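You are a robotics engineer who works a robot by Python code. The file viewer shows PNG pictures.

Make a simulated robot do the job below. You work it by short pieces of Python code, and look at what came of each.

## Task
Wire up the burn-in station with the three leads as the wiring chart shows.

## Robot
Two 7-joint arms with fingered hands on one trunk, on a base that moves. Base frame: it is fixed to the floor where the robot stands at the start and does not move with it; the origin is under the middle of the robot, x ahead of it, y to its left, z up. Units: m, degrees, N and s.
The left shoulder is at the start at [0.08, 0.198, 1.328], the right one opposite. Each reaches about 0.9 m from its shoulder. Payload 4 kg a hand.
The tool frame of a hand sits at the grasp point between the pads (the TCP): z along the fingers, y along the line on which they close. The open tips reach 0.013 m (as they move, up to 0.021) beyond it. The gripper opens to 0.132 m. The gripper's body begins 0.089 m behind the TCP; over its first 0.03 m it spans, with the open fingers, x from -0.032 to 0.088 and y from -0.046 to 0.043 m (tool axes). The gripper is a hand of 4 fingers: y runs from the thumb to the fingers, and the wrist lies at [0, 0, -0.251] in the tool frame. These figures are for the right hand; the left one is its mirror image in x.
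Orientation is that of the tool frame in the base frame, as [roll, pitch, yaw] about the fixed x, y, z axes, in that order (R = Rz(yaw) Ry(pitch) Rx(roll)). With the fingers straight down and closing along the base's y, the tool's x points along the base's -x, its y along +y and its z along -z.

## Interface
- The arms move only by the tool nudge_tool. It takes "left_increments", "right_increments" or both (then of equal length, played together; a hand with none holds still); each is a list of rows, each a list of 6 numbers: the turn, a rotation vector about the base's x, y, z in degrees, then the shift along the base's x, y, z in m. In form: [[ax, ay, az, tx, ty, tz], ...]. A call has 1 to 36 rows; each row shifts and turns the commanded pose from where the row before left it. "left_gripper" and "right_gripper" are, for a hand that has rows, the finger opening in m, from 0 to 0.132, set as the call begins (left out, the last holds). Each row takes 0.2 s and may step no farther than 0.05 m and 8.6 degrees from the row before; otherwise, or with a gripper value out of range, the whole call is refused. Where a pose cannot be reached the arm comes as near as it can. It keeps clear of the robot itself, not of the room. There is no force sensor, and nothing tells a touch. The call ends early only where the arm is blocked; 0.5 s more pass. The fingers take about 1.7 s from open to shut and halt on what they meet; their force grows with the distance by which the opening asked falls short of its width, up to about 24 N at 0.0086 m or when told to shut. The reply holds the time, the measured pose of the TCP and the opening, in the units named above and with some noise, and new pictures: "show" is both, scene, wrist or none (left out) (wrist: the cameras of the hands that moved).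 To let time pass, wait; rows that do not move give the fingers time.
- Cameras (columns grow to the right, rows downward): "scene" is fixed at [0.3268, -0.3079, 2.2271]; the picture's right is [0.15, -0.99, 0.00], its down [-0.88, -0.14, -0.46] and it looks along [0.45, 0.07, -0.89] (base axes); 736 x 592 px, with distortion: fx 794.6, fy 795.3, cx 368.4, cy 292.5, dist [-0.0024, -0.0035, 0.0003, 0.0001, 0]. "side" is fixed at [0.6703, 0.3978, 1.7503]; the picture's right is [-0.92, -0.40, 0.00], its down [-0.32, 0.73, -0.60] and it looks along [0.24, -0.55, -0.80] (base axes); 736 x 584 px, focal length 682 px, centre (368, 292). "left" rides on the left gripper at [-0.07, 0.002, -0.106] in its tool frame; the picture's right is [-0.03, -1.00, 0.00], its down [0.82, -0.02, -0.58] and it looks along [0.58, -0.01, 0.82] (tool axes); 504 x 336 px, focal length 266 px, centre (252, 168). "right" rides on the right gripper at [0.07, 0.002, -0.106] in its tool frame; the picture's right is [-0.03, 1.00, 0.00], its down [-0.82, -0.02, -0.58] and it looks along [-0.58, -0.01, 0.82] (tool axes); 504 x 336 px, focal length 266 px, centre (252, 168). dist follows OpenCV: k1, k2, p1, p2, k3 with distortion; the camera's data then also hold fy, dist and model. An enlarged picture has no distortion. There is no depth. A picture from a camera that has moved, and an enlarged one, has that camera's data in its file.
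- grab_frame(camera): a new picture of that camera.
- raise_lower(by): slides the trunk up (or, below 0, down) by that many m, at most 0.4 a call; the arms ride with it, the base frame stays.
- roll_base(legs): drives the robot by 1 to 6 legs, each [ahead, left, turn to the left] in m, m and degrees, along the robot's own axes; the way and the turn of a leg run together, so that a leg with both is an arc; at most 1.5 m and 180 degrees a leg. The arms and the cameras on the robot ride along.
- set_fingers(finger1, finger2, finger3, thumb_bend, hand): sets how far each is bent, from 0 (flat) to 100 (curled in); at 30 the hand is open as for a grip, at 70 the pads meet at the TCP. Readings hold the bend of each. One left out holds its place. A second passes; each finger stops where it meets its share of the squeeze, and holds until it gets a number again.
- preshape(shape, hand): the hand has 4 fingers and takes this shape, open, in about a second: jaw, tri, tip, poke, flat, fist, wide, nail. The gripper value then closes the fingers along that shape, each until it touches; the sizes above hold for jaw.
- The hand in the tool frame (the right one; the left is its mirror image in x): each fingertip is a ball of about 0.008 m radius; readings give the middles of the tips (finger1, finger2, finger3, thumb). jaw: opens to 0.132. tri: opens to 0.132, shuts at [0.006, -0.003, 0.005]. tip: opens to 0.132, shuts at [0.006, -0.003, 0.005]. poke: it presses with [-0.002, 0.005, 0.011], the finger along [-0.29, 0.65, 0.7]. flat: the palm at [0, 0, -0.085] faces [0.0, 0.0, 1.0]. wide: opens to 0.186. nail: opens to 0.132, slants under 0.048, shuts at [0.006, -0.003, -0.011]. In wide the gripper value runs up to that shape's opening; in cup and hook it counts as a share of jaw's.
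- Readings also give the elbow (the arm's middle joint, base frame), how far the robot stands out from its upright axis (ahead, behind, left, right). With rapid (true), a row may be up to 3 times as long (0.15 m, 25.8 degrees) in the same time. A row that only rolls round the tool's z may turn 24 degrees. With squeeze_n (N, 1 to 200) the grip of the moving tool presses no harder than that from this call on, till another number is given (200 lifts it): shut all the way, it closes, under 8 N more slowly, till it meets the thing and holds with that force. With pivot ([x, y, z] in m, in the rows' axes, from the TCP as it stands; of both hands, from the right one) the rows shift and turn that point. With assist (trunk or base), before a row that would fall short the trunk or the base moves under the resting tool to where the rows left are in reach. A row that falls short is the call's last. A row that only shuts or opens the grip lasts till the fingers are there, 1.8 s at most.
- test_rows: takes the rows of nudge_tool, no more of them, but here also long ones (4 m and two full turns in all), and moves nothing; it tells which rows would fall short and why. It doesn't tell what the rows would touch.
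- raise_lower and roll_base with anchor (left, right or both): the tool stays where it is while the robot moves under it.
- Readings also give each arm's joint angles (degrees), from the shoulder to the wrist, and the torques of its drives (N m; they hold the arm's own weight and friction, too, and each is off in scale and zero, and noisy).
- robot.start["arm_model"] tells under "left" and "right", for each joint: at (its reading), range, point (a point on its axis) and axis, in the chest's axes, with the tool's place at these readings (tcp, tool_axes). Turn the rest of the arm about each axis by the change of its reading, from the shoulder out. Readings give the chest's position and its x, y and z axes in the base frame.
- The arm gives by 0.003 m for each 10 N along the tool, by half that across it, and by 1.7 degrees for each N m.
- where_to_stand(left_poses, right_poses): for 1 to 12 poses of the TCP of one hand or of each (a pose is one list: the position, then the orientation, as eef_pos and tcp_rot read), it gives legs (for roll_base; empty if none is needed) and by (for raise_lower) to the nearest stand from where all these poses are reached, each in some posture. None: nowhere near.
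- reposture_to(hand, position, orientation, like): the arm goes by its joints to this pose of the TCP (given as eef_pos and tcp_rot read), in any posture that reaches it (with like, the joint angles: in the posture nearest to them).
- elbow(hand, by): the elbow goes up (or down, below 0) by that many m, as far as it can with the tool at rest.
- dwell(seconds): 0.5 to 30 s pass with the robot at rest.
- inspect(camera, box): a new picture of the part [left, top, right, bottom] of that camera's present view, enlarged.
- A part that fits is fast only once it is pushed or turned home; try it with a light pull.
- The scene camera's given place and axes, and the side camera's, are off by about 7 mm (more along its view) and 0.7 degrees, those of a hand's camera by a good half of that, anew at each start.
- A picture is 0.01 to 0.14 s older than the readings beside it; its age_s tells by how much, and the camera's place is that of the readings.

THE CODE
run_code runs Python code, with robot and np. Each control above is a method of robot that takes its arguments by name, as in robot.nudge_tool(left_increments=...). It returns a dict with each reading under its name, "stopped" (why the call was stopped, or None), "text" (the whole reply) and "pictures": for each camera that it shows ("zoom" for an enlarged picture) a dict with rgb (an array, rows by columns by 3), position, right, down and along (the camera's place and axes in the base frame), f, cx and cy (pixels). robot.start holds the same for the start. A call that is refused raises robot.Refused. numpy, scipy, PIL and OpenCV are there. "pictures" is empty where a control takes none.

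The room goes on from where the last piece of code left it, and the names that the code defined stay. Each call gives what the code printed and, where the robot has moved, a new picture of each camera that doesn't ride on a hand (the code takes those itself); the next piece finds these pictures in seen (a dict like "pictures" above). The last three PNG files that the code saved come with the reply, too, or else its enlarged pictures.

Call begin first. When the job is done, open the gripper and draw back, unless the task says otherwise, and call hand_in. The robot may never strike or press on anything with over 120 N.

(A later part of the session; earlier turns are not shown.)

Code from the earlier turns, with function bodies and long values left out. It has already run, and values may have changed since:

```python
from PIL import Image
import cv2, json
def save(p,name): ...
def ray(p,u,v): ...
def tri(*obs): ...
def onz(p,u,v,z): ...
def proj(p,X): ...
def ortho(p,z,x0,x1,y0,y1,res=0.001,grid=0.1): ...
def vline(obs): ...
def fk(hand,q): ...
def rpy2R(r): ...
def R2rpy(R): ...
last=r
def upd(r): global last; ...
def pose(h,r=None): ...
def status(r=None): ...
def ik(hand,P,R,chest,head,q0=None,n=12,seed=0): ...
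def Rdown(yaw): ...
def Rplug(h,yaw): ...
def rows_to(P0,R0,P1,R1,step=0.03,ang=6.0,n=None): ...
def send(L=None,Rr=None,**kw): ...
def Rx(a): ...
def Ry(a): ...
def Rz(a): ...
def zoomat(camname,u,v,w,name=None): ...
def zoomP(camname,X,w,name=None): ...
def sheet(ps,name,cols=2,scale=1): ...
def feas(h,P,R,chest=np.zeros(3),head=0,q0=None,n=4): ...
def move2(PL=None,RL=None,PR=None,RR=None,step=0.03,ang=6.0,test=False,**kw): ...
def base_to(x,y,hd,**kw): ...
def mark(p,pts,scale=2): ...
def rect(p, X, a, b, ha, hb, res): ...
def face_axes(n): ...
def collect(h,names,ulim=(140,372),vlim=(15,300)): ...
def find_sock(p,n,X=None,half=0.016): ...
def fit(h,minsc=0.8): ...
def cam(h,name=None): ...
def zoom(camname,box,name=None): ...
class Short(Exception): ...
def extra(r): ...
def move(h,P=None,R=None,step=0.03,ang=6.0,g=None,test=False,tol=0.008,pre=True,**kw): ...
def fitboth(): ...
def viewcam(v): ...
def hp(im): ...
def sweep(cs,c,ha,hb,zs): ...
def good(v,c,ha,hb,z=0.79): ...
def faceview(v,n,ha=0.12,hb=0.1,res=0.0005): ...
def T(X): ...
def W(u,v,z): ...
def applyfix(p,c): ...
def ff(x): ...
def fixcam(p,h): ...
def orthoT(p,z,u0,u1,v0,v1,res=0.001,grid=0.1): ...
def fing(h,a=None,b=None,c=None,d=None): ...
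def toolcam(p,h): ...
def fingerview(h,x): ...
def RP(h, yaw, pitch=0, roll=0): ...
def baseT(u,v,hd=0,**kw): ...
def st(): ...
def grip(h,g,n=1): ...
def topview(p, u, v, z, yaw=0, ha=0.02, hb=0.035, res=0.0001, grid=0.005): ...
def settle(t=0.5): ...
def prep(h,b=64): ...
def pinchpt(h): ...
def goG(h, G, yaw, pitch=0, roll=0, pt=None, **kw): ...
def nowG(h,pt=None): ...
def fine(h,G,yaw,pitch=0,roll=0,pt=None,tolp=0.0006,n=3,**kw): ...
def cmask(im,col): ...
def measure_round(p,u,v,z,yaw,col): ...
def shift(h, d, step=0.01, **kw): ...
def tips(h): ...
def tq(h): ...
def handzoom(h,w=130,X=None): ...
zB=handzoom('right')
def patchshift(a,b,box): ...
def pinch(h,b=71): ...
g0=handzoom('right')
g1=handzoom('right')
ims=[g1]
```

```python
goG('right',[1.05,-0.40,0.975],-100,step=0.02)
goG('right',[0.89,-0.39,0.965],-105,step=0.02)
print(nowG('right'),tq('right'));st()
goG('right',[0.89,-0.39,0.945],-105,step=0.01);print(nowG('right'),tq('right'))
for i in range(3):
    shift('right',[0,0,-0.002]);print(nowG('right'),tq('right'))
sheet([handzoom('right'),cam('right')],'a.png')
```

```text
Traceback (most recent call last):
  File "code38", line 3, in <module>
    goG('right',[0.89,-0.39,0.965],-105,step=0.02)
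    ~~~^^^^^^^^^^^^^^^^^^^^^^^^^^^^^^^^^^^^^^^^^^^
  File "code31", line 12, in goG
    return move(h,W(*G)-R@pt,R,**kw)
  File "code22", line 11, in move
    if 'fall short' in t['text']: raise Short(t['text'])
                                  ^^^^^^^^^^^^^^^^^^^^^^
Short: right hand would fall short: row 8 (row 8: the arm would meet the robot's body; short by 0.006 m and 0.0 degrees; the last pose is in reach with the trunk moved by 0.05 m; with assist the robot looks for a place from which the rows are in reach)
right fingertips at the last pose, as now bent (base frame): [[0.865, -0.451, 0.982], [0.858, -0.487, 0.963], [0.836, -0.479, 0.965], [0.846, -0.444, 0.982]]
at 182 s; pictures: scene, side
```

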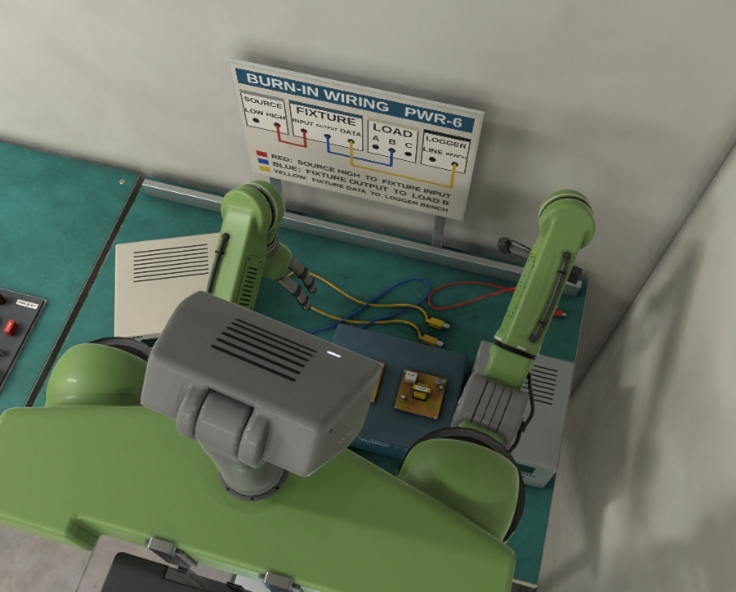

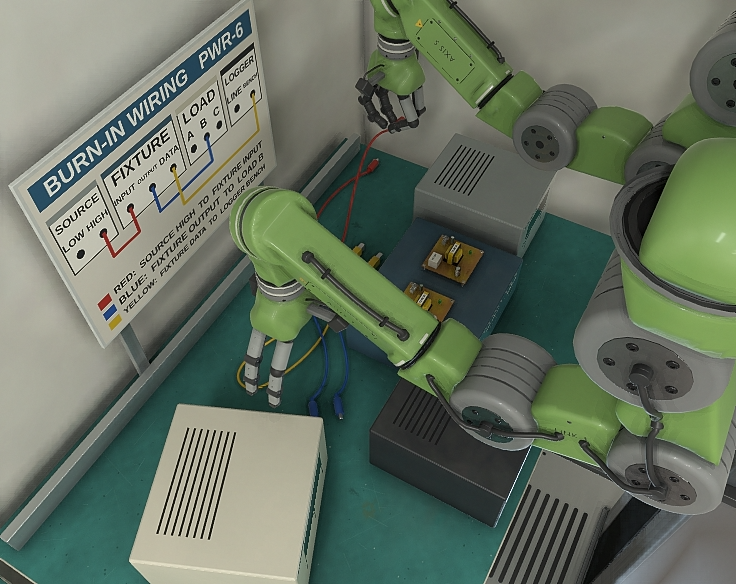

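```python
upd(robot.raise_lower(by=0.06));st()
goG('right',[1.03,-0.40,0.985],-100,step=0.02)
goG('right',[0.90,-0.385,0.965],-105,step=0.02)
print(nowG('right'),tq('right'));st()
goG('right',[0.90,-0.385,0.946],-105,step=0.01);print(nowG('right'),tq('right'))
for i in range(3):
    shift('right',[0,0,-0.002]);print(nowG('right'),tq('right'))
sheet([handzoom('right'),cam('right')],'a.png')
```

```text
left T [0.9599 0.0842 1.021 ] yaw -0.2 pitch -0.1 roll 0.3 bend [30.0, 30.0, 30.0, 30.0] q [-1, -22, 83, 57, 109, 161, 19] elb [0.67 0.09 1.17]
right T [ 1.0533 -0.3829  1.0406] yaw -100.1 pitch 0.2 roll 0.0 bend [74.0, 64.0, 70.0, 57.0] q [9, 11, 58, 49, 105, 165, 106] elb [ 0.77 -0.34  1.18]
base T [ 0.4886 -0.1112] -0.1 chest z 1.3721 t 183.3
[ 0.9028 -0.3834  0.9662] [ 0.31  6.22 10.41  5.49  0.05  0.04 -0.02]
left T [0.9601 0.0843 1.021 ] yaw -0.2 pitch -0.1 roll 0.2 bend [30.0, 30.0, 30.0, 30.0] q [-1, -21, 78, 60, 111, 158, 22] elb [0.67 0.09 1.17]
right T [ 0.9073 -0.3659  0.971 ] yaw -104.5 pitch 0.5 roll 0.1 bend [74.0, 64.0, 71.0, 57.0] q [9, -29, 67, 77, 116, 152, 121] elb [ 0.62 -0.32  1.13]
base T [ 0.4887 -0.1112] -0.1 chest z 1.3873 t 186.6
[ 0.8969 -0.3877  0.9457] [ 0.12  7.05  9.98  5.74  0.16 -0.07  0.03]
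[ 0.8973 -0.3859  0.942 ] [ 0.31  6.67 10.27  5.36  0.04  0.08  0.02]
[ 0.8986 -0.3858  0.9415] [ 0.59  6.44  9.3   5.14  0.1  -0.16  0.03]
[ 0.8985 -0.3854  0.9411] [-0.07  5.56  8.27  4.33  0.38  0.07  0.01]
at 189 s; pictures: scene, side, a.png
```

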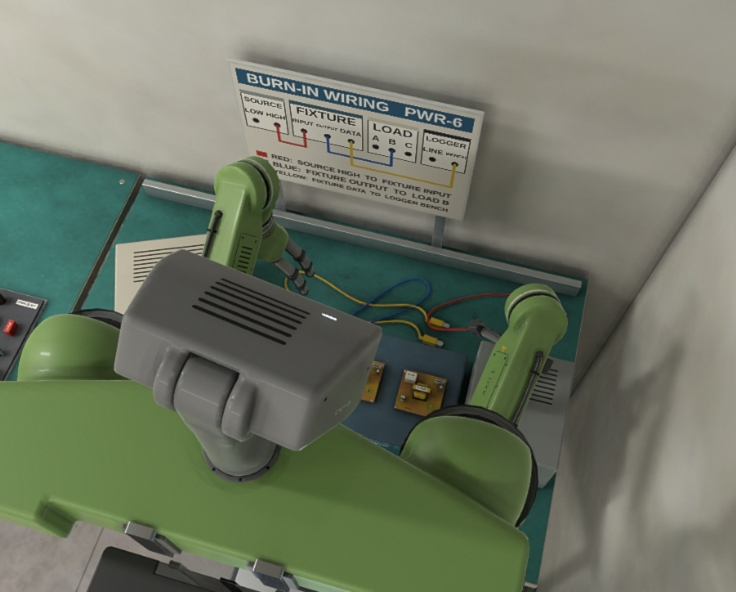

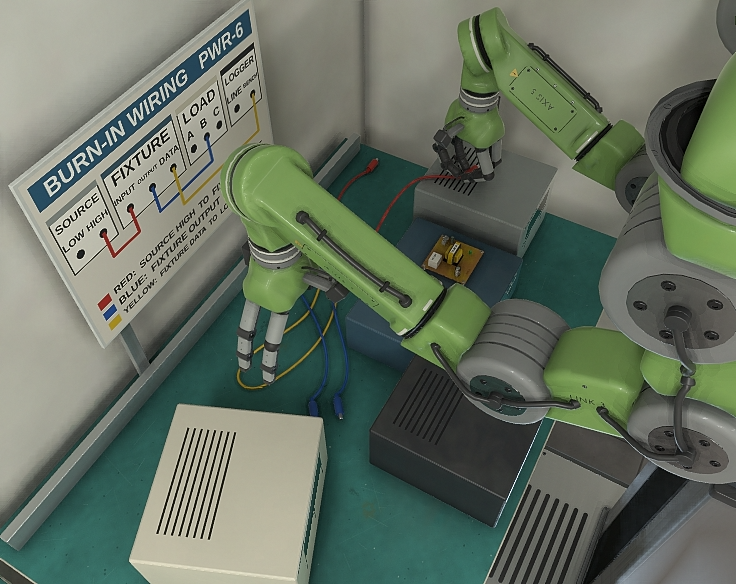

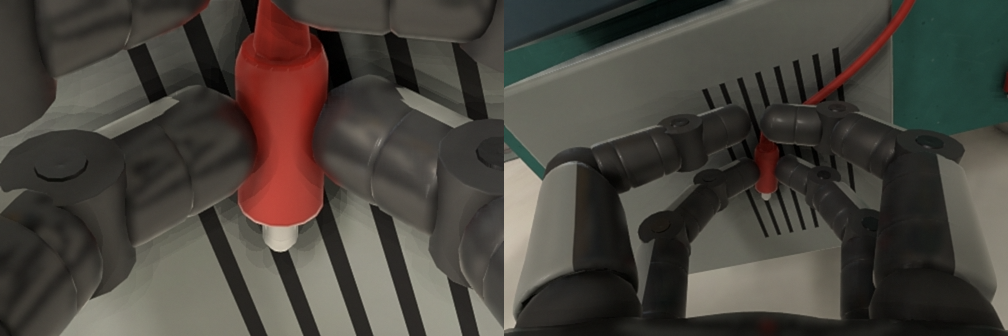

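```python
def release(h,b=62):
    upd(robot.set_fingers(hand=h,finger2=b,finger3=b));r=settle(0.7);print('release',h,r[h+'_bend'],tips(h))
shift('right',[0,0,0.002])
release('right');a=handzoom('right')
shift('right',[0,0,0.04],0.01);settle(1);b=cam('right')
sheet([a,b],'a.png')
```

```text
release right [74.0, 63.0, 63.0, 57.0] [[-0.0188, 0.0205, 0.0052], [-0.0179, -0.0195, 0.0049]]
at 194 s; pictures: scene, side, a.png
```

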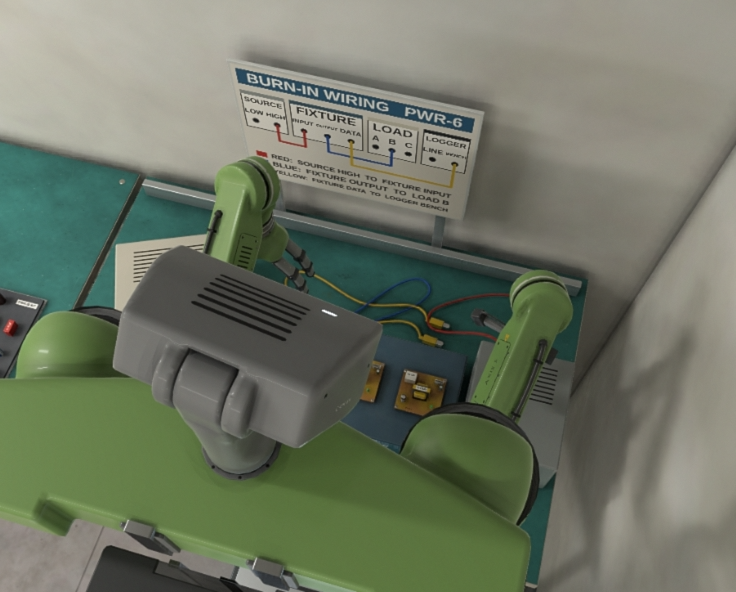

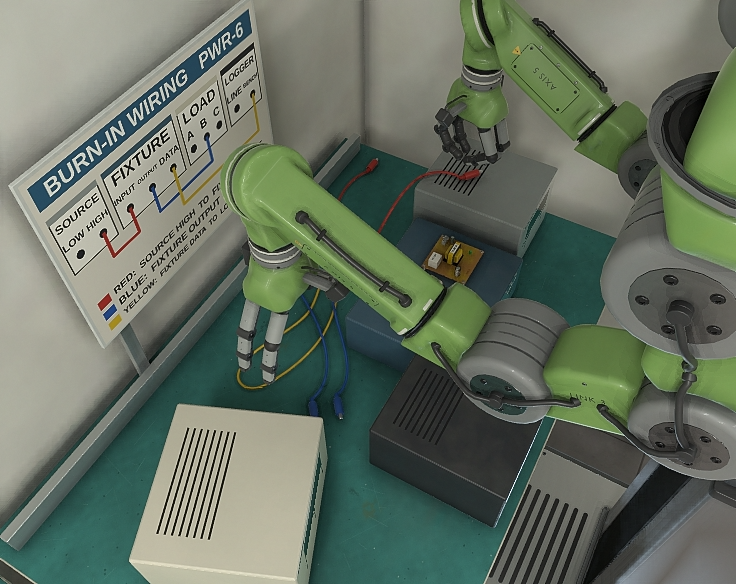

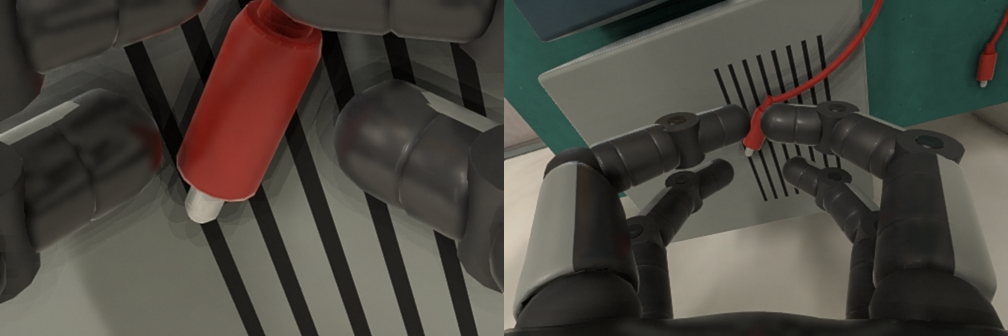

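```python
z=zoomP('right',W(0.895,-0.39,0.939),100)
for yw in(-125,):
    try: print(measure_round(z,0.90,-0.385,0.939,yw,'red'))
    except Exception as e: print('x',e)
Image.fromarray(topview(z,0.90,-0.385,0.939,-125,0.025,0.035)).save('a.png')
upd(robot.raise_lower(by=0.02))
move('right',W(0.80,-0.47,0.99),RP('right',-90),test=True)
move('right',W(0.72,-0.47,0.99),RP('right',-90),test=True)
st()
```

```text
{'tip': array([ 0.8802, -0.4053,  0.939 ]), 'rim': array([ 0.8887, -0.3954,  0.939 ]), 'yaw': np.float64(-130.9), 'w': np.float64(12.850000000000001), 'n': 70}
every row is in reach
right fingertips at the last pose, as now bent (base frame): [[0.757, -0.536, 1.001], [0.764, -0.573, 0.985], [0.722, -0.568, 0.985], [0.737, -0.533, 1.001]]
right hand would fall short: row 3, 5, 6, 7 (row 3: the arm would meet the robot's body; short by 0.008 m and 1.0 degrees; no clear posture reaches the last pose from here; it does with the base 0.1 m ahead and 0.0 to the left; it does with the tool turned by [9.0, -12.0, 0.0] degrees about the base axes; with assist the robot looks for a place from which the rows are in reach)
right fingertips at the last pose, as now bent (base frame): [[0.677, -0.527, 1.001], [0.684, -0.564, 0.985], [0.642, -0.56, 0.985], [0.657, -0.525, 1.001]]
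left T [0.9609 0.0846 1.0412] yaw -0.2 pitch -0.1 roll 0.2 bend [30.0, 30.0, 30.0, 30.0] q [-1, -21, 77, 60, 112, 157, 22] elb [0.67 0.08 1.19]
right T [ 0.9032 -0.3686  1.0051] yaw -105.0 pitch -0.3 roll -0.2 bend [74.0, 62.0, 62.0, 57.0] q [10, -32, 71, 75, 115, 154, 120] elb [ 0.62 -0.32  1.16]
base T [ 0.4886 -0.1112] -0.1 chest z 1.4121 t 195.0
at 195 s; pictures: scene, side, a.png
```

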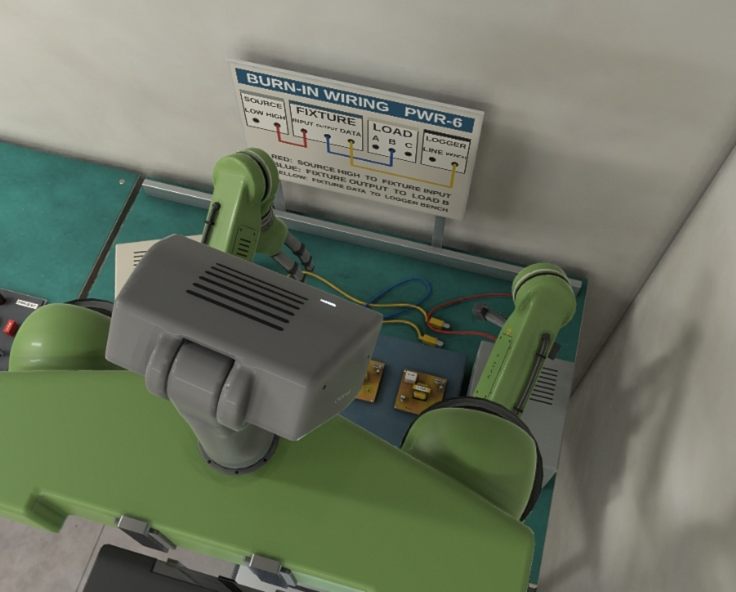

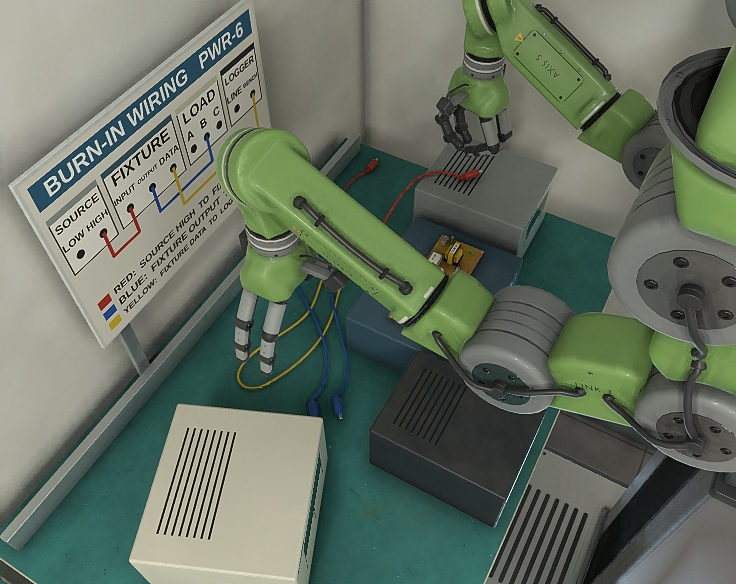

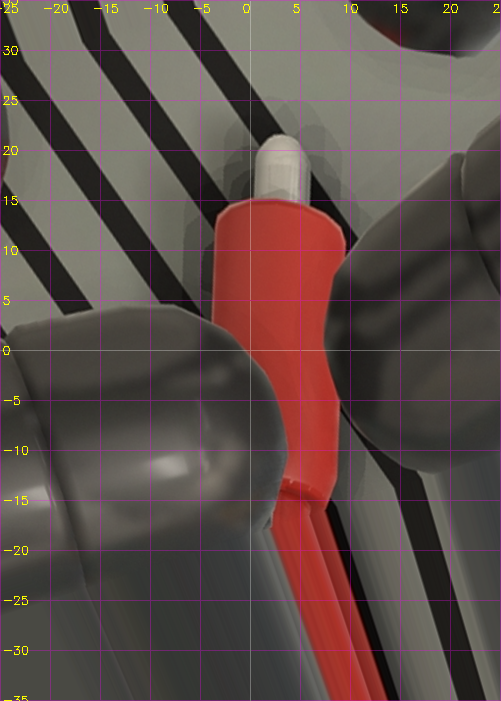

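```python
def ok(h,wps,verbose=False):
    P0,R0=pose(h);rows=[]
    for P,R in wps:
        rows+=rows_to(P0,R0,P,R,n=1) if False else rows_to(P0,R0,P,R,0.05,8.5);P0,R0=np.array(P),R
    t=robot.test_rows(**{h+'_increments':rows[:36]})['text'].split('\n')[0]
    return t if verbose else t[:170]
for u,v,z,yw in[(0.77,-0.48,0.99,-90),(0.75,-0.48,0.96,-90),(0.72,-0.48,0.92,-90),(0.70,-0.48,0.88,-90),(0.72,-0.40,0.9,-90),(0.68,-0.48,0.86,-45)]:
    print((u,v,z),ok('right',[(W(0.80,-0.47,0.98),RP('right',-90)),(W(u,v,z),RP('right',yw))]))
for pit in(-20,20,45):
    print(pit,ok('right',[(W(0.80,-0.47,1.0),RP('right',-60)),(W(0.72+0.25*np.sin(np.radians(pit)),-0.48,1.0+0.1*(pit>0)),RP('right',0,pit))]))
```

```text
(0.77, -0.48, 0.99) right hand would fall short: row 4 (row 4: the arm would meet the robot's body; short by 0.032 m and 0.0 degrees; another posture of the arm reaches the last pose; with a
(0.75, -0.48, 0.96) every row is in reach
(0.72, -0.48, 0.92) every row is in reach
(0.7, -0.48, 0.88) every row is in reach
(0.72, -0.4, 0.9) right hand would fall short: row 6 (row 6: the arm would meet the robot's body; short by 0.015 m and 0.0 degrees; no clear posture reaches the last pose from here; it doe
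(0.68, -0.48, 0.86) every row is in reach
-20 right hand would fall short: row 4, 7, 8, 9, 10, 11, 12, 13, 14 (row 4: the arm would meet the robot's body; short by 0.011 m and 3.0 degrees; no clear posture reaches th
20 right hand would fall short: row 4, 7, 11, 12, 13, 14 (row 4: the arm would meet the robot's body; short by 0.011 m and 3.0 degrees; no clear posture reaches the last pos
45 right hand would fall short: row 4 (row 4: the arm would meet the robot's body; short by 0.011 m and 3.0 degrees; another posture of the arm reaches the last pose; with a
at 195 s; pictures: scene, side
```

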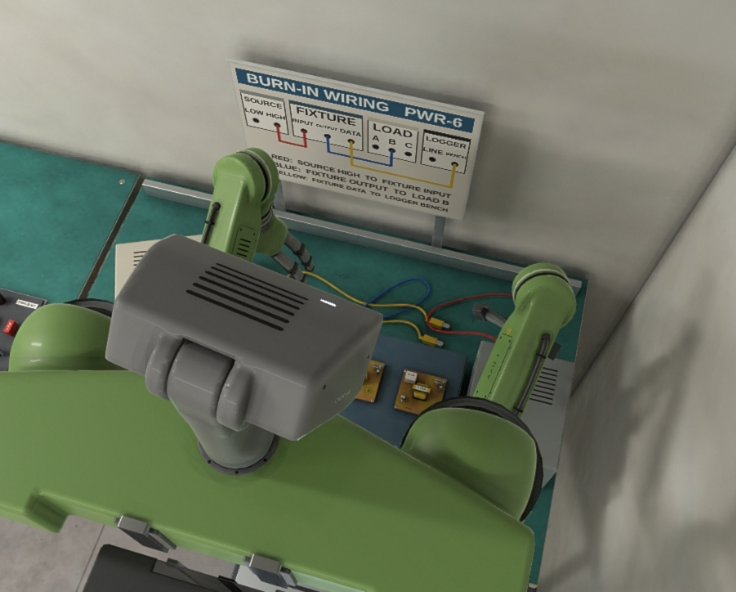

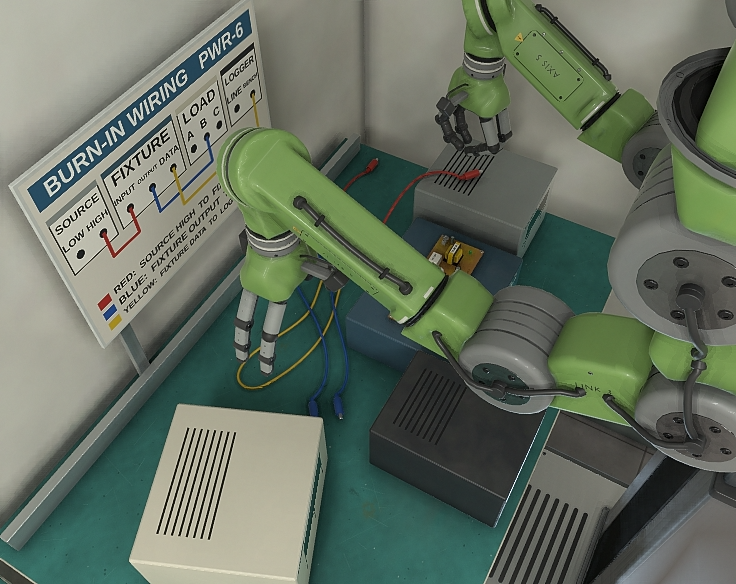

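```python
move('right',W(0.80,-0.47,0.98),RP('right',-90))
move('right',W(0.745,-0.48,0.962),RP('right',-90))
move('right',W(0.705,-0.48,0.925),RP('right',-90))
prep('left',63)
st()
print(ok('left',[(W(0.95,-0.15,1.02),RP('left',-60)),(W(0.915,-0.35,1.0),RP('left',-127)),(W(0.911,-0.366,0.946),RP('left',-127))],True))
```

```text
STOPPED stopped in row 5 (right hand): the arm was blocked (arm near the robot's body); the commanded pose is now the measured one
Traceback (most recent call last):
  File "code43", line 2, in <module>
    move('right',W(0.80,-0.47,0.98),RP('right',-90))
    ~~~~^^^^^^^^^^^^^^^^^^^^^^^^^^^^^^^^^^^^^^^^^^^^
  File "code22", line 16, in move
    if e>tol or ea>2.5 or r.get('stopped'): raise Short(str((h,P2-P,round(ea,1),extra(r))))
                                            ^^^^^^^^^^^^^^^^^^^^^^^^^^^^^^^^^^^^^^^^^^^^^^^
Short: ('right', array([0.041 , 0.0328, 0.0097]), np.float64(5.4), ["right joints allow a turn about the tool's z of: [80.0, 0.0]", "stopped in row 5 (right hand): the arm was blocked (arm near the robot's body); the commanded pose is now the measured one"])
at 196 s; pictures: scene, side
```

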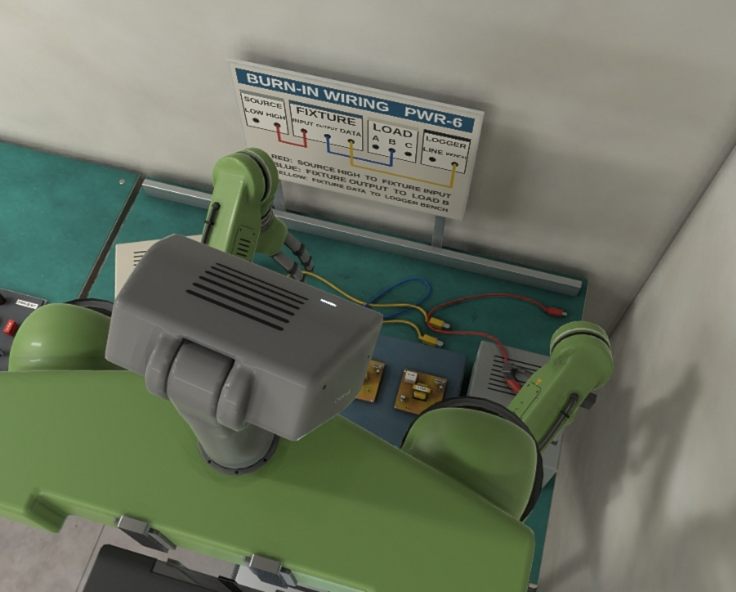

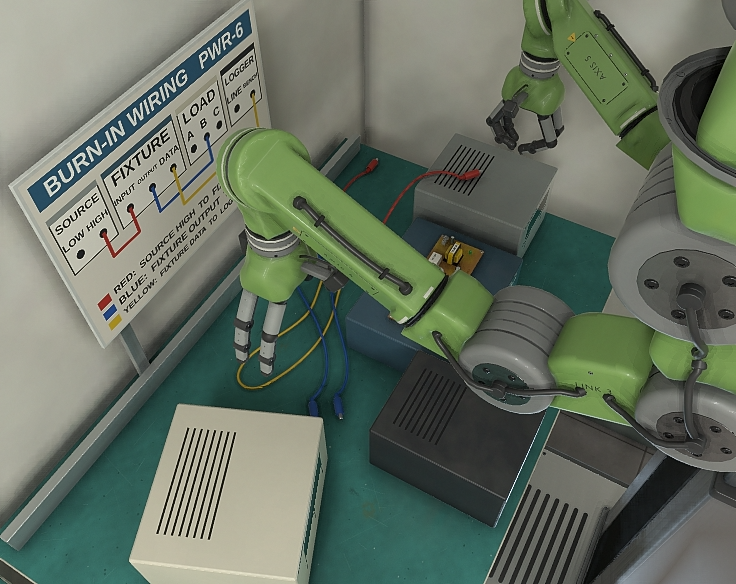

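```python
st()
r=upd(robot.elbow(hand='right',by=-0.05));print(extra(r));st()
print(ok('right',[(W(0.80,-0.47,0.975),RP('right',-90)),(W(0.745,-0.48,0.962),RP('right',-90)),(W(0.705,-0.48,0.925),RP('right',-90))],True))
```

```text
left T [0.9601 0.0845 1.0414] yaw -0.2 pitch -0.1 roll 0.2 bend [30.0, 30.0, 30.0, 30.0] q [-1, -21, 77, 60, 112, 157, 22] elb [0.67 0.08 1.19]
right T [ 0.8373 -0.433   0.9897] yaw -95.4 pitch -0.5 roll 0.1 bend [74.0, 62.0, 62.0, 57.0] q [25, -42, 72, 83, 121, 147, 101] elb [ 0.57 -0.31  1.16]
base T [ 0.4886 -0.1112] -0.1 chest z 1.4126 t 196.4
['right hand out of reach, approached as far as the arm can: row 1']
left T [0.9596 0.0842 1.0418] yaw -0.1 pitch -0.1 roll 0.3 bend [30.0, 30.0, 30.0, 30.0] q [-1, -23, 84, 55, 112, 157, 22] elb [0.67 0.08 1.19]
right T [ 0.8369 -0.4328  0.99  ] yaw -95.4 pitch -0.5 roll 0.1 bend [74.0, 62.0, 62.0, 57.0] q [25, -38, 67, 88, 109, 161, 89] elb [ 0.58 -0.31  1.13]
base T [ 0.4887 -0.1112] -0.1 chest z 1.3954 t 197.3
right hand would fall short: row 3 (row 3: the arm would meet the robot's body; short by 0.029 m and 0.0 degrees; another posture of the arm reaches the last pose; with assist the robot looks for a place from which the rows are in reach)
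at 197 s; pictures: scene, side
```

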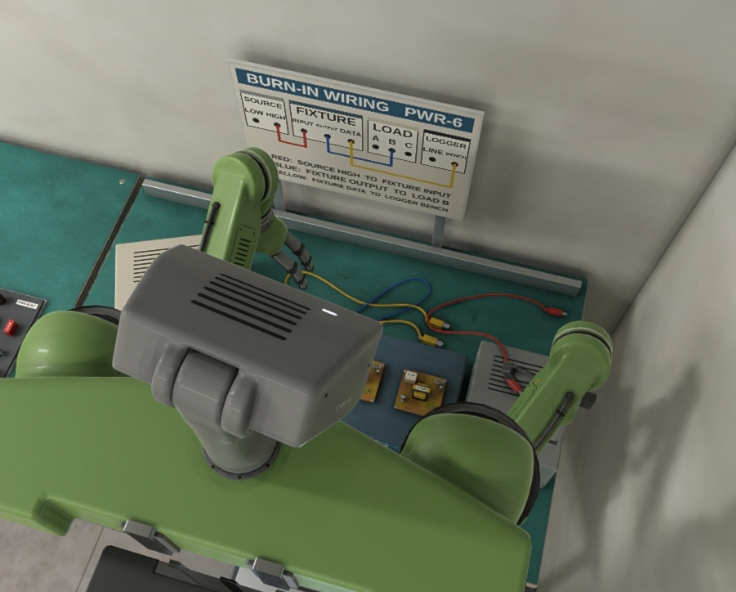

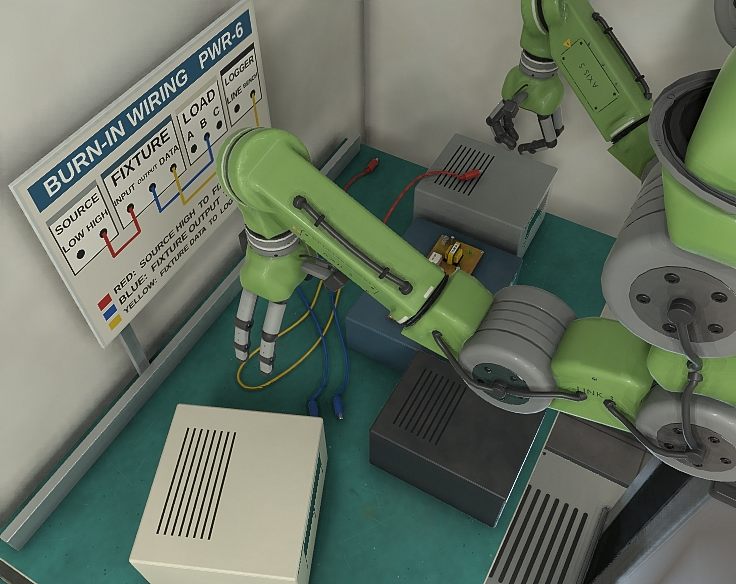

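```python
move('right',W(0.875,-0.345,1.0),RP('right',-60))
baseT(0.44,-0.11,-20)
st()
prep('left',63)
print(ok('left',[(W(0.93,-0.2,1.02),RP('left',-70)),(W(0.915,-0.35,1.0),RP('left',-127)),(W(0.911,-0.366,0.946),RP('left',-127))],True))
```

```text
base [0.4258, -0.1546, -25.8] []
left T [ 0.947  -0.0809  1.0421] yaw -19.6 pitch -0.0 roll 0.2 bend [30.0, 30.0, 30.0, 30.0] q [-1, -22, 82, 56, 112, 157, 23] elb [0.67 0.02 1.19]
right T [ 0.7245 -0.4575  1.    ] yaw -79.5 pitch 0.2 roll 0.1 bend [74.0, 62.0, 62.0, 57.0] q [7, -39, 72, 83, 112, 157, 75] elb [ 0.46 -0.33  1.15]
base T [ 0.44   -0.1077] -19.6 chest z 1.3995 t 201.8
left [74.0, 63.0, 63.0, 95.0] [[-0.0184, 0.0102, -0.0116], [0.0177, 0.0186, 0.0048], [0.0178, -0.0198, 0.0062], [-0.0186, -0.0103, -0.0108]]
every row is in reach
at 211 s; pictures: scene, side
```

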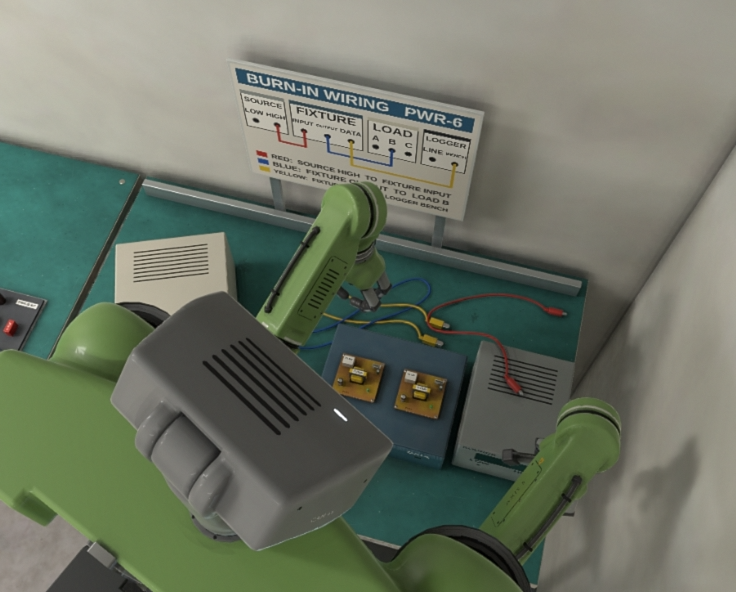

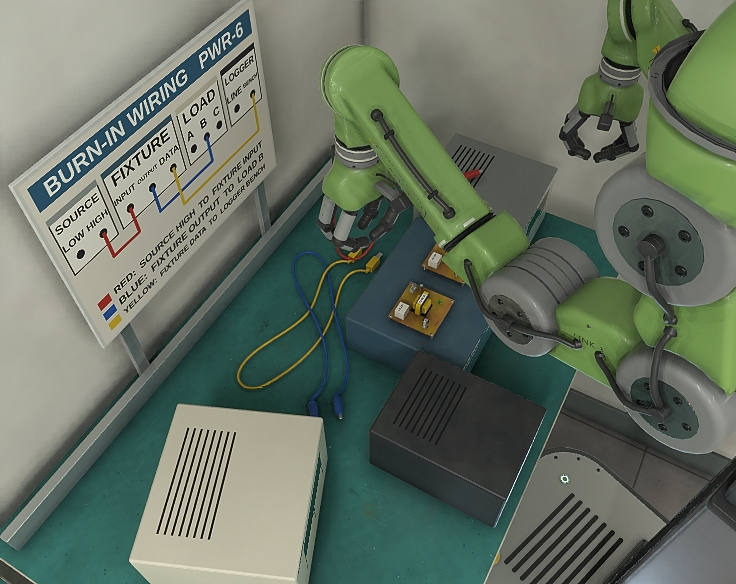

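```python
move('left',W(0.93,-0.2,1.02),RP('left',-70))
goG('left',[0.900,-0.380,0.99],-127)
goG('left',[0.900,-0.380,0.957],-127,step=0.01)
z=handzoom('left')
def measure_round(p,u,v,z,yaw,col):
    res=0.0001;ha=0.015;hb=0.035
    f=Rz(yaw-6.2)@np.array([1.,0,0]);rt=Rz(yaw-6.2)@np.array([0,-1.,0])
    im=rect(p,W(u,v,z),rt,-f,ha,hb,res);m=cmask(im,col)
    w=m.sum(1);wm=np.median(w[(w>115)&(w<150)]);rows=np.where(np.abs(w-wm)<4)[0]
    cx=np.array([np.where(m[r])[0].mean() for r in rows]);k=np.polyfit(rows,cx,1)
    c0=int(np.polyval(k,rows.min()));top=np.where(m[:,c0-10:c0+10].mean(1)>0.5)[0].min()
    # shoulder = rim top less the perspective bulge
    X=W(u,v,z)+f*(hb-top*res);d=X-p['position'];sh=hb-top*res-0.0065*abs(d@f)/abs(d[2])
    pt=lambda s:T(W(u,v,z)+f*s+rt*(np.polyval(k,(hb-s)/res)*res-ha))
    return dict(sh=pt(sh),G=pt(sh-0.0155),yaw=round(float(yaw+np.degrees(np.arctan(k[0]))),1),w=round(float(wm*0.1),2),n=len(rows))
print(measure_round(z,0.900,-0.380,0.939,-127,'red'),nowG('left'))
sheet([topview(z,0.900,-0.380,0.939,-127,0.025,0.035),cam('left')],'a.png')
st()
```

```text
{'sh': array([ 0.8907, -0.3892,  0.939 ]), 'G': array([ 0.9001, -0.3768,  0.939 ]), 'yaw': -127.2, 'w': 12.9, 'n': 206} [ 0.9006 -0.3808  0.9575]
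left T [ 0.9115 -0.3665  0.9624] yaw -127.3 pitch 0.2 roll 0.1 bend [74.0, 63.0, 63.0, 56.0] q [-32, 18, 50, 26, 141, 117, -25] elb [ 0.72 -0.12  1.22]
right T [ 0.7259 -0.4583  0.9985] yaw -79.5 pitch 0.1 roll 0.0 bend [74.0, 62.0, 62.0, 57.0] q [7, -38, 69, 84, 114, 155, 77] elb [ 0.46 -0.33  1.15]
base T [ 0.44   -0.1078] -19.6 chest z 1.4094 t 217.8
at 218 s; pictures: scene, side, a.png
```

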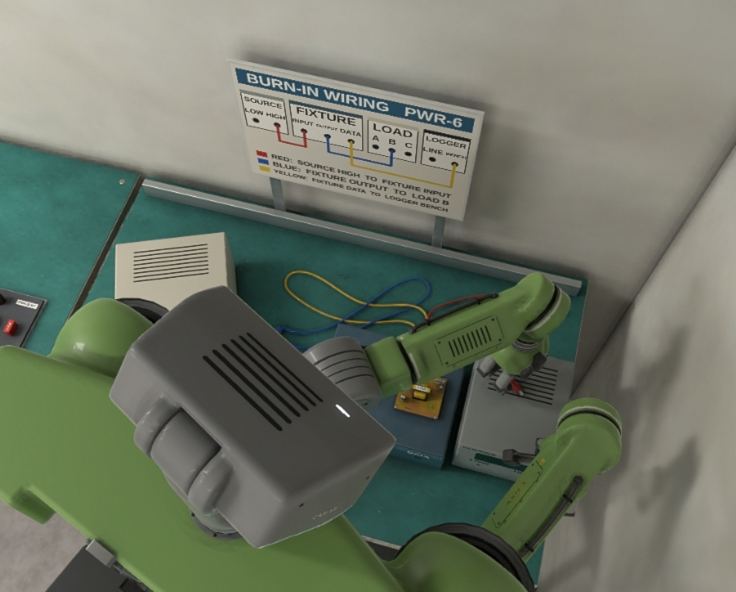

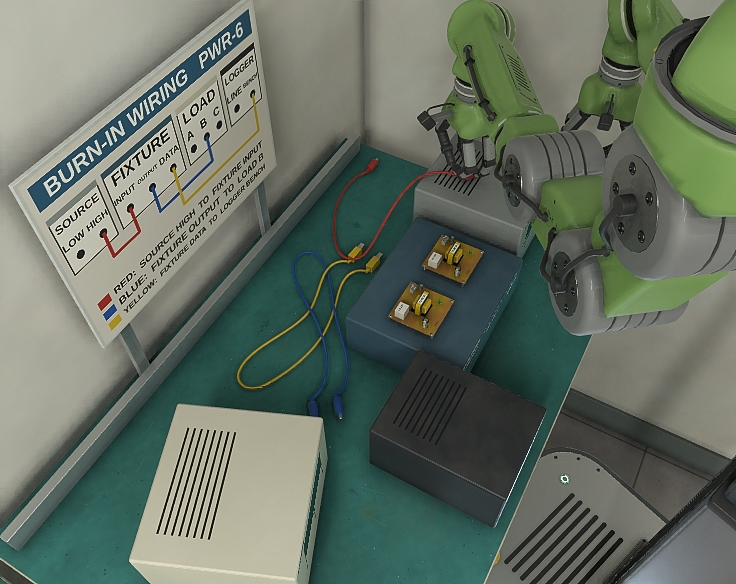

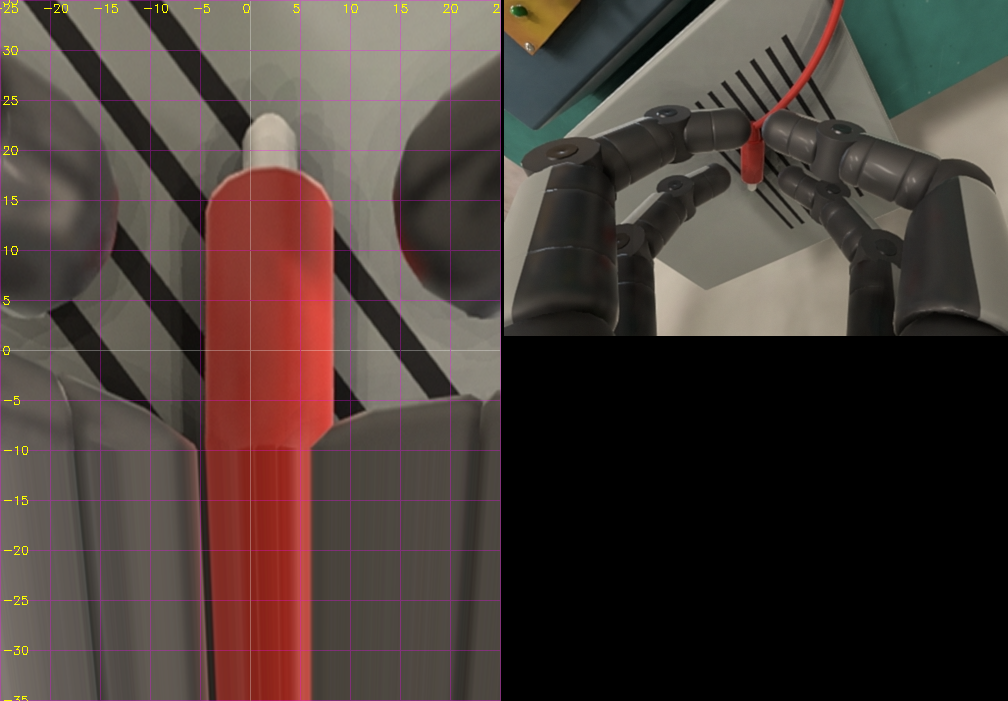

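```python
def jac(h,r=None):
    r=r or last;q=np.array(r[h+'_joint angles']);Rc=np.array(r['chest axes']).T
    def f(q):
        p,R,_=fk(h,q);return Rz(6.2)@Rc@(p+R@pinchpt(h))
    return np.stack([(f(q+np.eye(7)[i]*0.1)-f(q-np.eye(7)[i]*0.1))/np.radians(0.2) for i in range(7)],1)
SIG=np.array([0.3,0.5,0.3,0.25,0.12,0.12,0.05])
def force(h,t0):
    # outside force on the pinch point (table frame), from the change of the drive torques
    J=jac(h);return -np.linalg.lstsq(J.T/SIG[:,None],(tq(h)-t0)/SIG,rcond=None)[0]
def touchdown(h,zexp,thr=2.0,back=0.0012):
    ts=[]
    z=nowG(h)[2]
    if z>zexp+0.0045: shift(h,[0,0,zexp+0.0045-z],0.006)
    ts.append(tq(h));shift(h,[0,0,-0.001]);ts.append(tq(h));t0=np.mean(ts,0);log=[]
    for i in range(8):
        shift(h,[0,0,-0.001]);F=force(h,t0);log.append((round(nowG(h)[2],4),round(F[2],1)))
        if F[2]>thr:break
    print('touch',[(float(a),float(b)) for a,b in log])
    shift(h,[0,0,back]);print('at',nowG(h),force(h,t0))
goG('left',[0.9003,-0.3775,0.950],-127.2,step=0.005);print(nowG('left'))
touchdown('left',0.9415)
l0=handzoom('left');print(measure_round(l0,0.900,-0.380,0.939,-127,'red'),nowG('left'))
pinch('left',69.5);l1=handzoom('left')
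shift('left',[0,0,0.03],0.008);l2=handzoom('left');print(nowG('left'),tips('left'))
sheet([l0,l1,l2],'a.png',cols=3)
```

```text
[ 0.899  -0.3778  0.9485]
touch [(0.9431, -0.3), (0.9427, -0.3), (0.9411, -0.6), (0.9417, -1.2), (0.9409, -0.1), (0.9399, 1.2), (0.9404, 1.4), (0.9402, 3.7)]
at [ 0.8994 -0.3763  0.9397] [-0.5606 -0.0121  4.0286]
{'sh': array([ 0.8901, -0.3896,  0.939 ]), 'G': array([ 0.8992, -0.377 ,  0.939 ]), 'yaw': -125.7, 'w': 13.1, 'n': 252} [ 0.8994 -0.3763  0.9397]
pinch left [74.0, 67.0, 65.0, 57.0] [[0.0185, 0.0107, 0.0067], [0.0174, -0.0154, 0.0075]] [ 1.15 12.27 11.22  5.59 -0.06 -0.07 -0.12]
[ 0.9043 -0.3772  0.968 ] [[0.0175, 0.0107, 0.0076], [0.0183, -0.0127, 0.0072]]
at 228 s; pictures: scene, side, a.png
```

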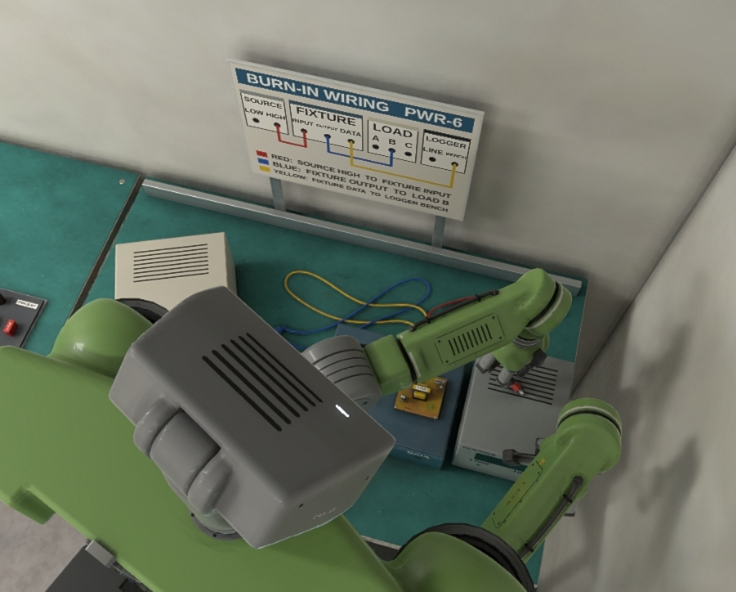

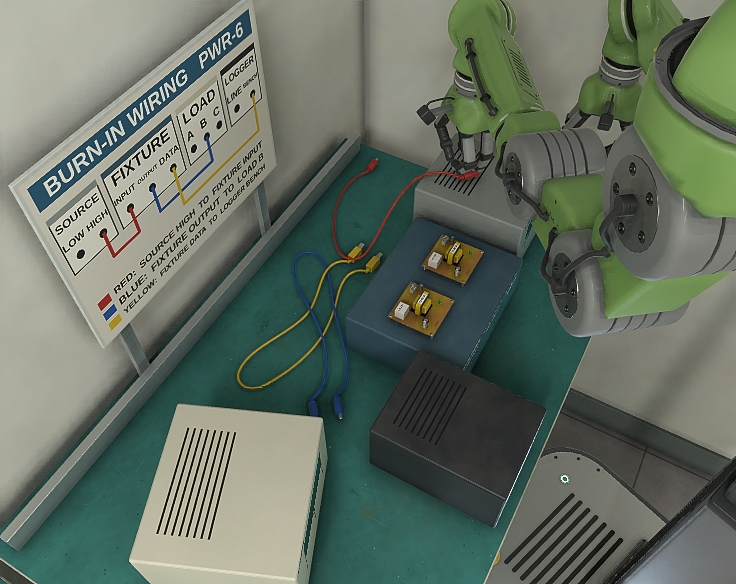

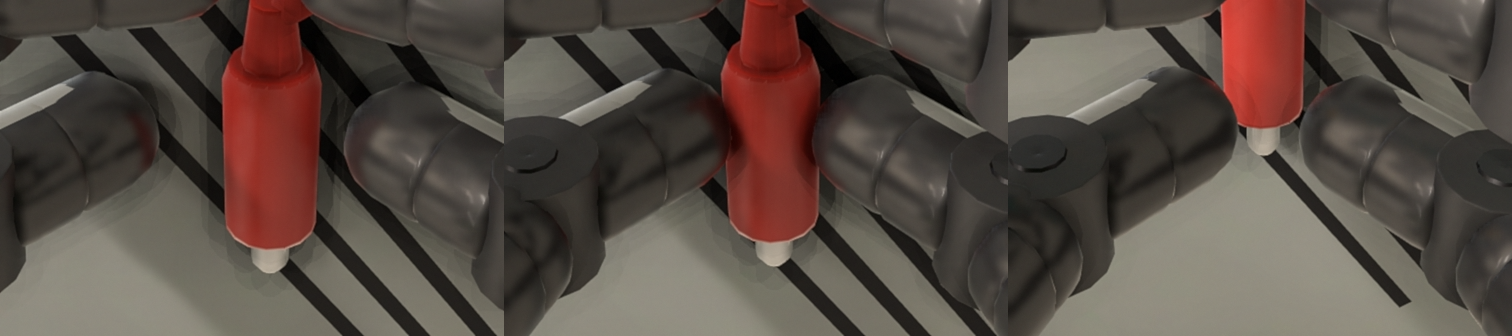

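```python
settle();print(last['left_bend'],tips('left'))
release('left',63)
goG('left',[0.9003,-0.3775,0.953],-127,step=0.005);print(nowG('left'))
z=handzoom('left');m=measure_round(z,0.900,-0.380,0.939,-127,'red');print(m)
goG('left',[m['G'][0],m['G'][1],0.946],m['yaw'],step=0.004);print(nowG('left'));t0=tq('left')
for i in range(4):
    dz=0.9412-nowG('left')[2]
    if dz>-0.0006:break
    shift('left',[0,0,max(dz,-0.002)]);print(nowG('left'),force('left',t0))
l0=handzoom('left');print(measure_round(l0,0.900,-0.380,0.939,-127,'red'))
pinch('left',72);l1=handzoom('left');print(force('left',t0))
sheet([l0,l1],'a.png',cols=3)
```

```text
[74.0, 67.0, 66.0, 57.0] [[0.0175, 0.0107, 0.0076], [0.0183, -0.0127, 0.0072]]
release left [74.0, 63.0, 63.0, 57.0] [[0.0175, 0.0186, 0.0046], [0.0178, -0.0187, 0.006]]
[ 0.8971 -0.378   0.9519]
{'sh': array([ 0.8912, -0.3859,  0.939 ]), 'G': array([ 0.9003, -0.3734,  0.939 ]), 'yaw': -125.9, 'w': 12.9, 'n': 192}
[ 0.8991 -0.3728  0.949 ]
[ 0.8991 -0.3737  0.9463] [ 0.2452 -0.186  -0.3215]
[ 0.9001 -0.3723  0.9443] [ 0.1827 -0.0688  0.4863]
[ 0.8983 -0.3736  0.9426] [0.1422 0.2552 0.5811]
[ 0.8982 -0.3731  0.9415] [0.2802 0.8055 1.2185]
{'sh': array([ 0.8925, -0.389 ,  0.939 ]), 'G': array([ 0.9015, -0.3764,  0.939 ]), 'yaw': -125.5, 'w': 12.9, 'n': 166}
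pinch left [74.0, 68.0, 68.0, 56.0] [[0.0186, 0.0102, 0.0065], [0.0179, -0.0122, 0.005]] [ 1.42 14.51 13.73  7.19 -0.03 -0.1  -0.13]
[ 0.1926 -0.5018  1.13  ]
at 236 s; pictures: scene, side, a.png
```

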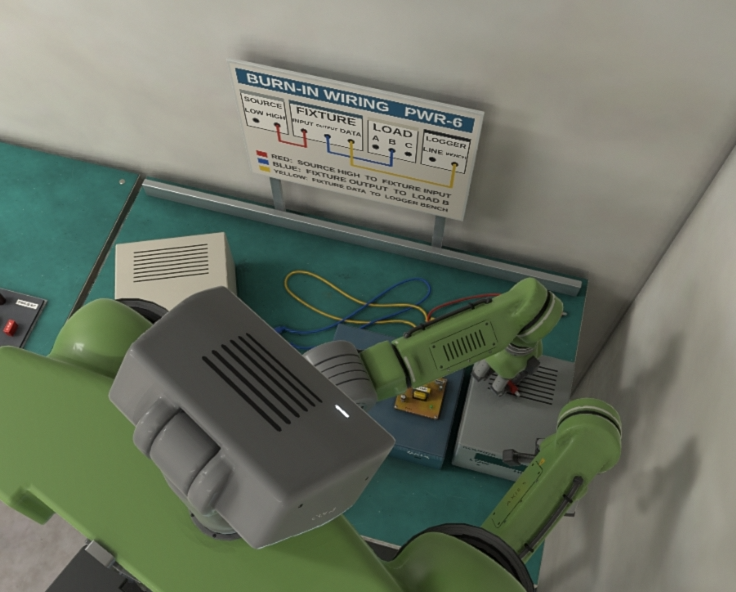

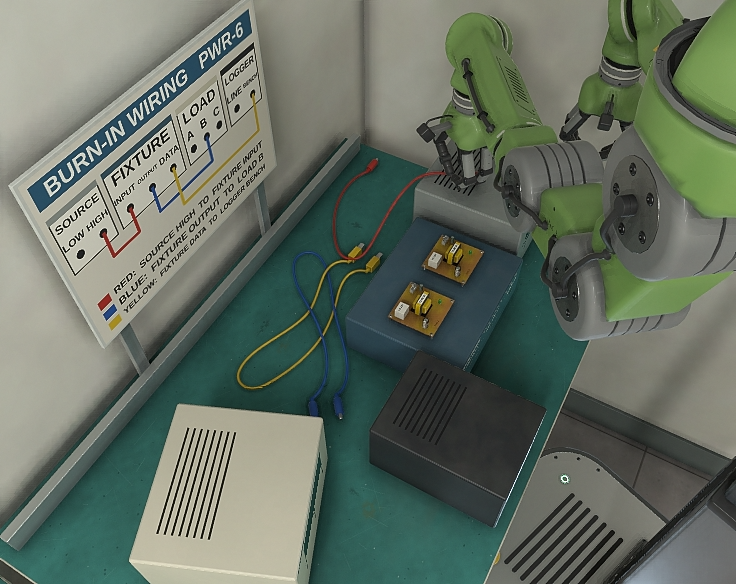

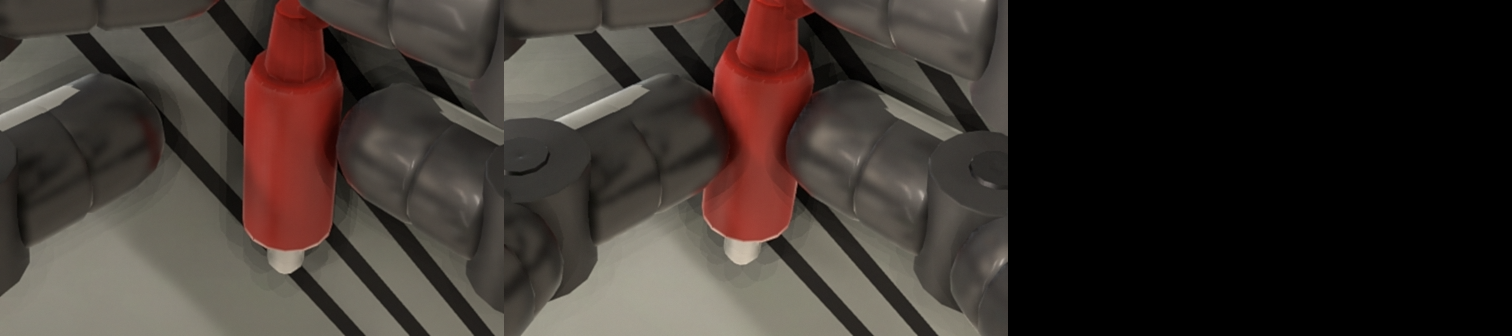

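```python
shift('left',[0,0,0.02],0.005);l2=handzoom('left');print(nowG('left'),tips('left'),last['left_bend'])
settle(2);l3=handzoom('left')
sheet([l2,l3],'a.png',cols=3)
```

```text
[ 0.8998 -0.3729  0.9604] [[0.0186, 0.0102, 0.0065], [0.0179, -0.0122, 0.006]] [74.0, 68.0, 68.0, 56.0]
at 239 s; pictures: scene, side, a.png
```

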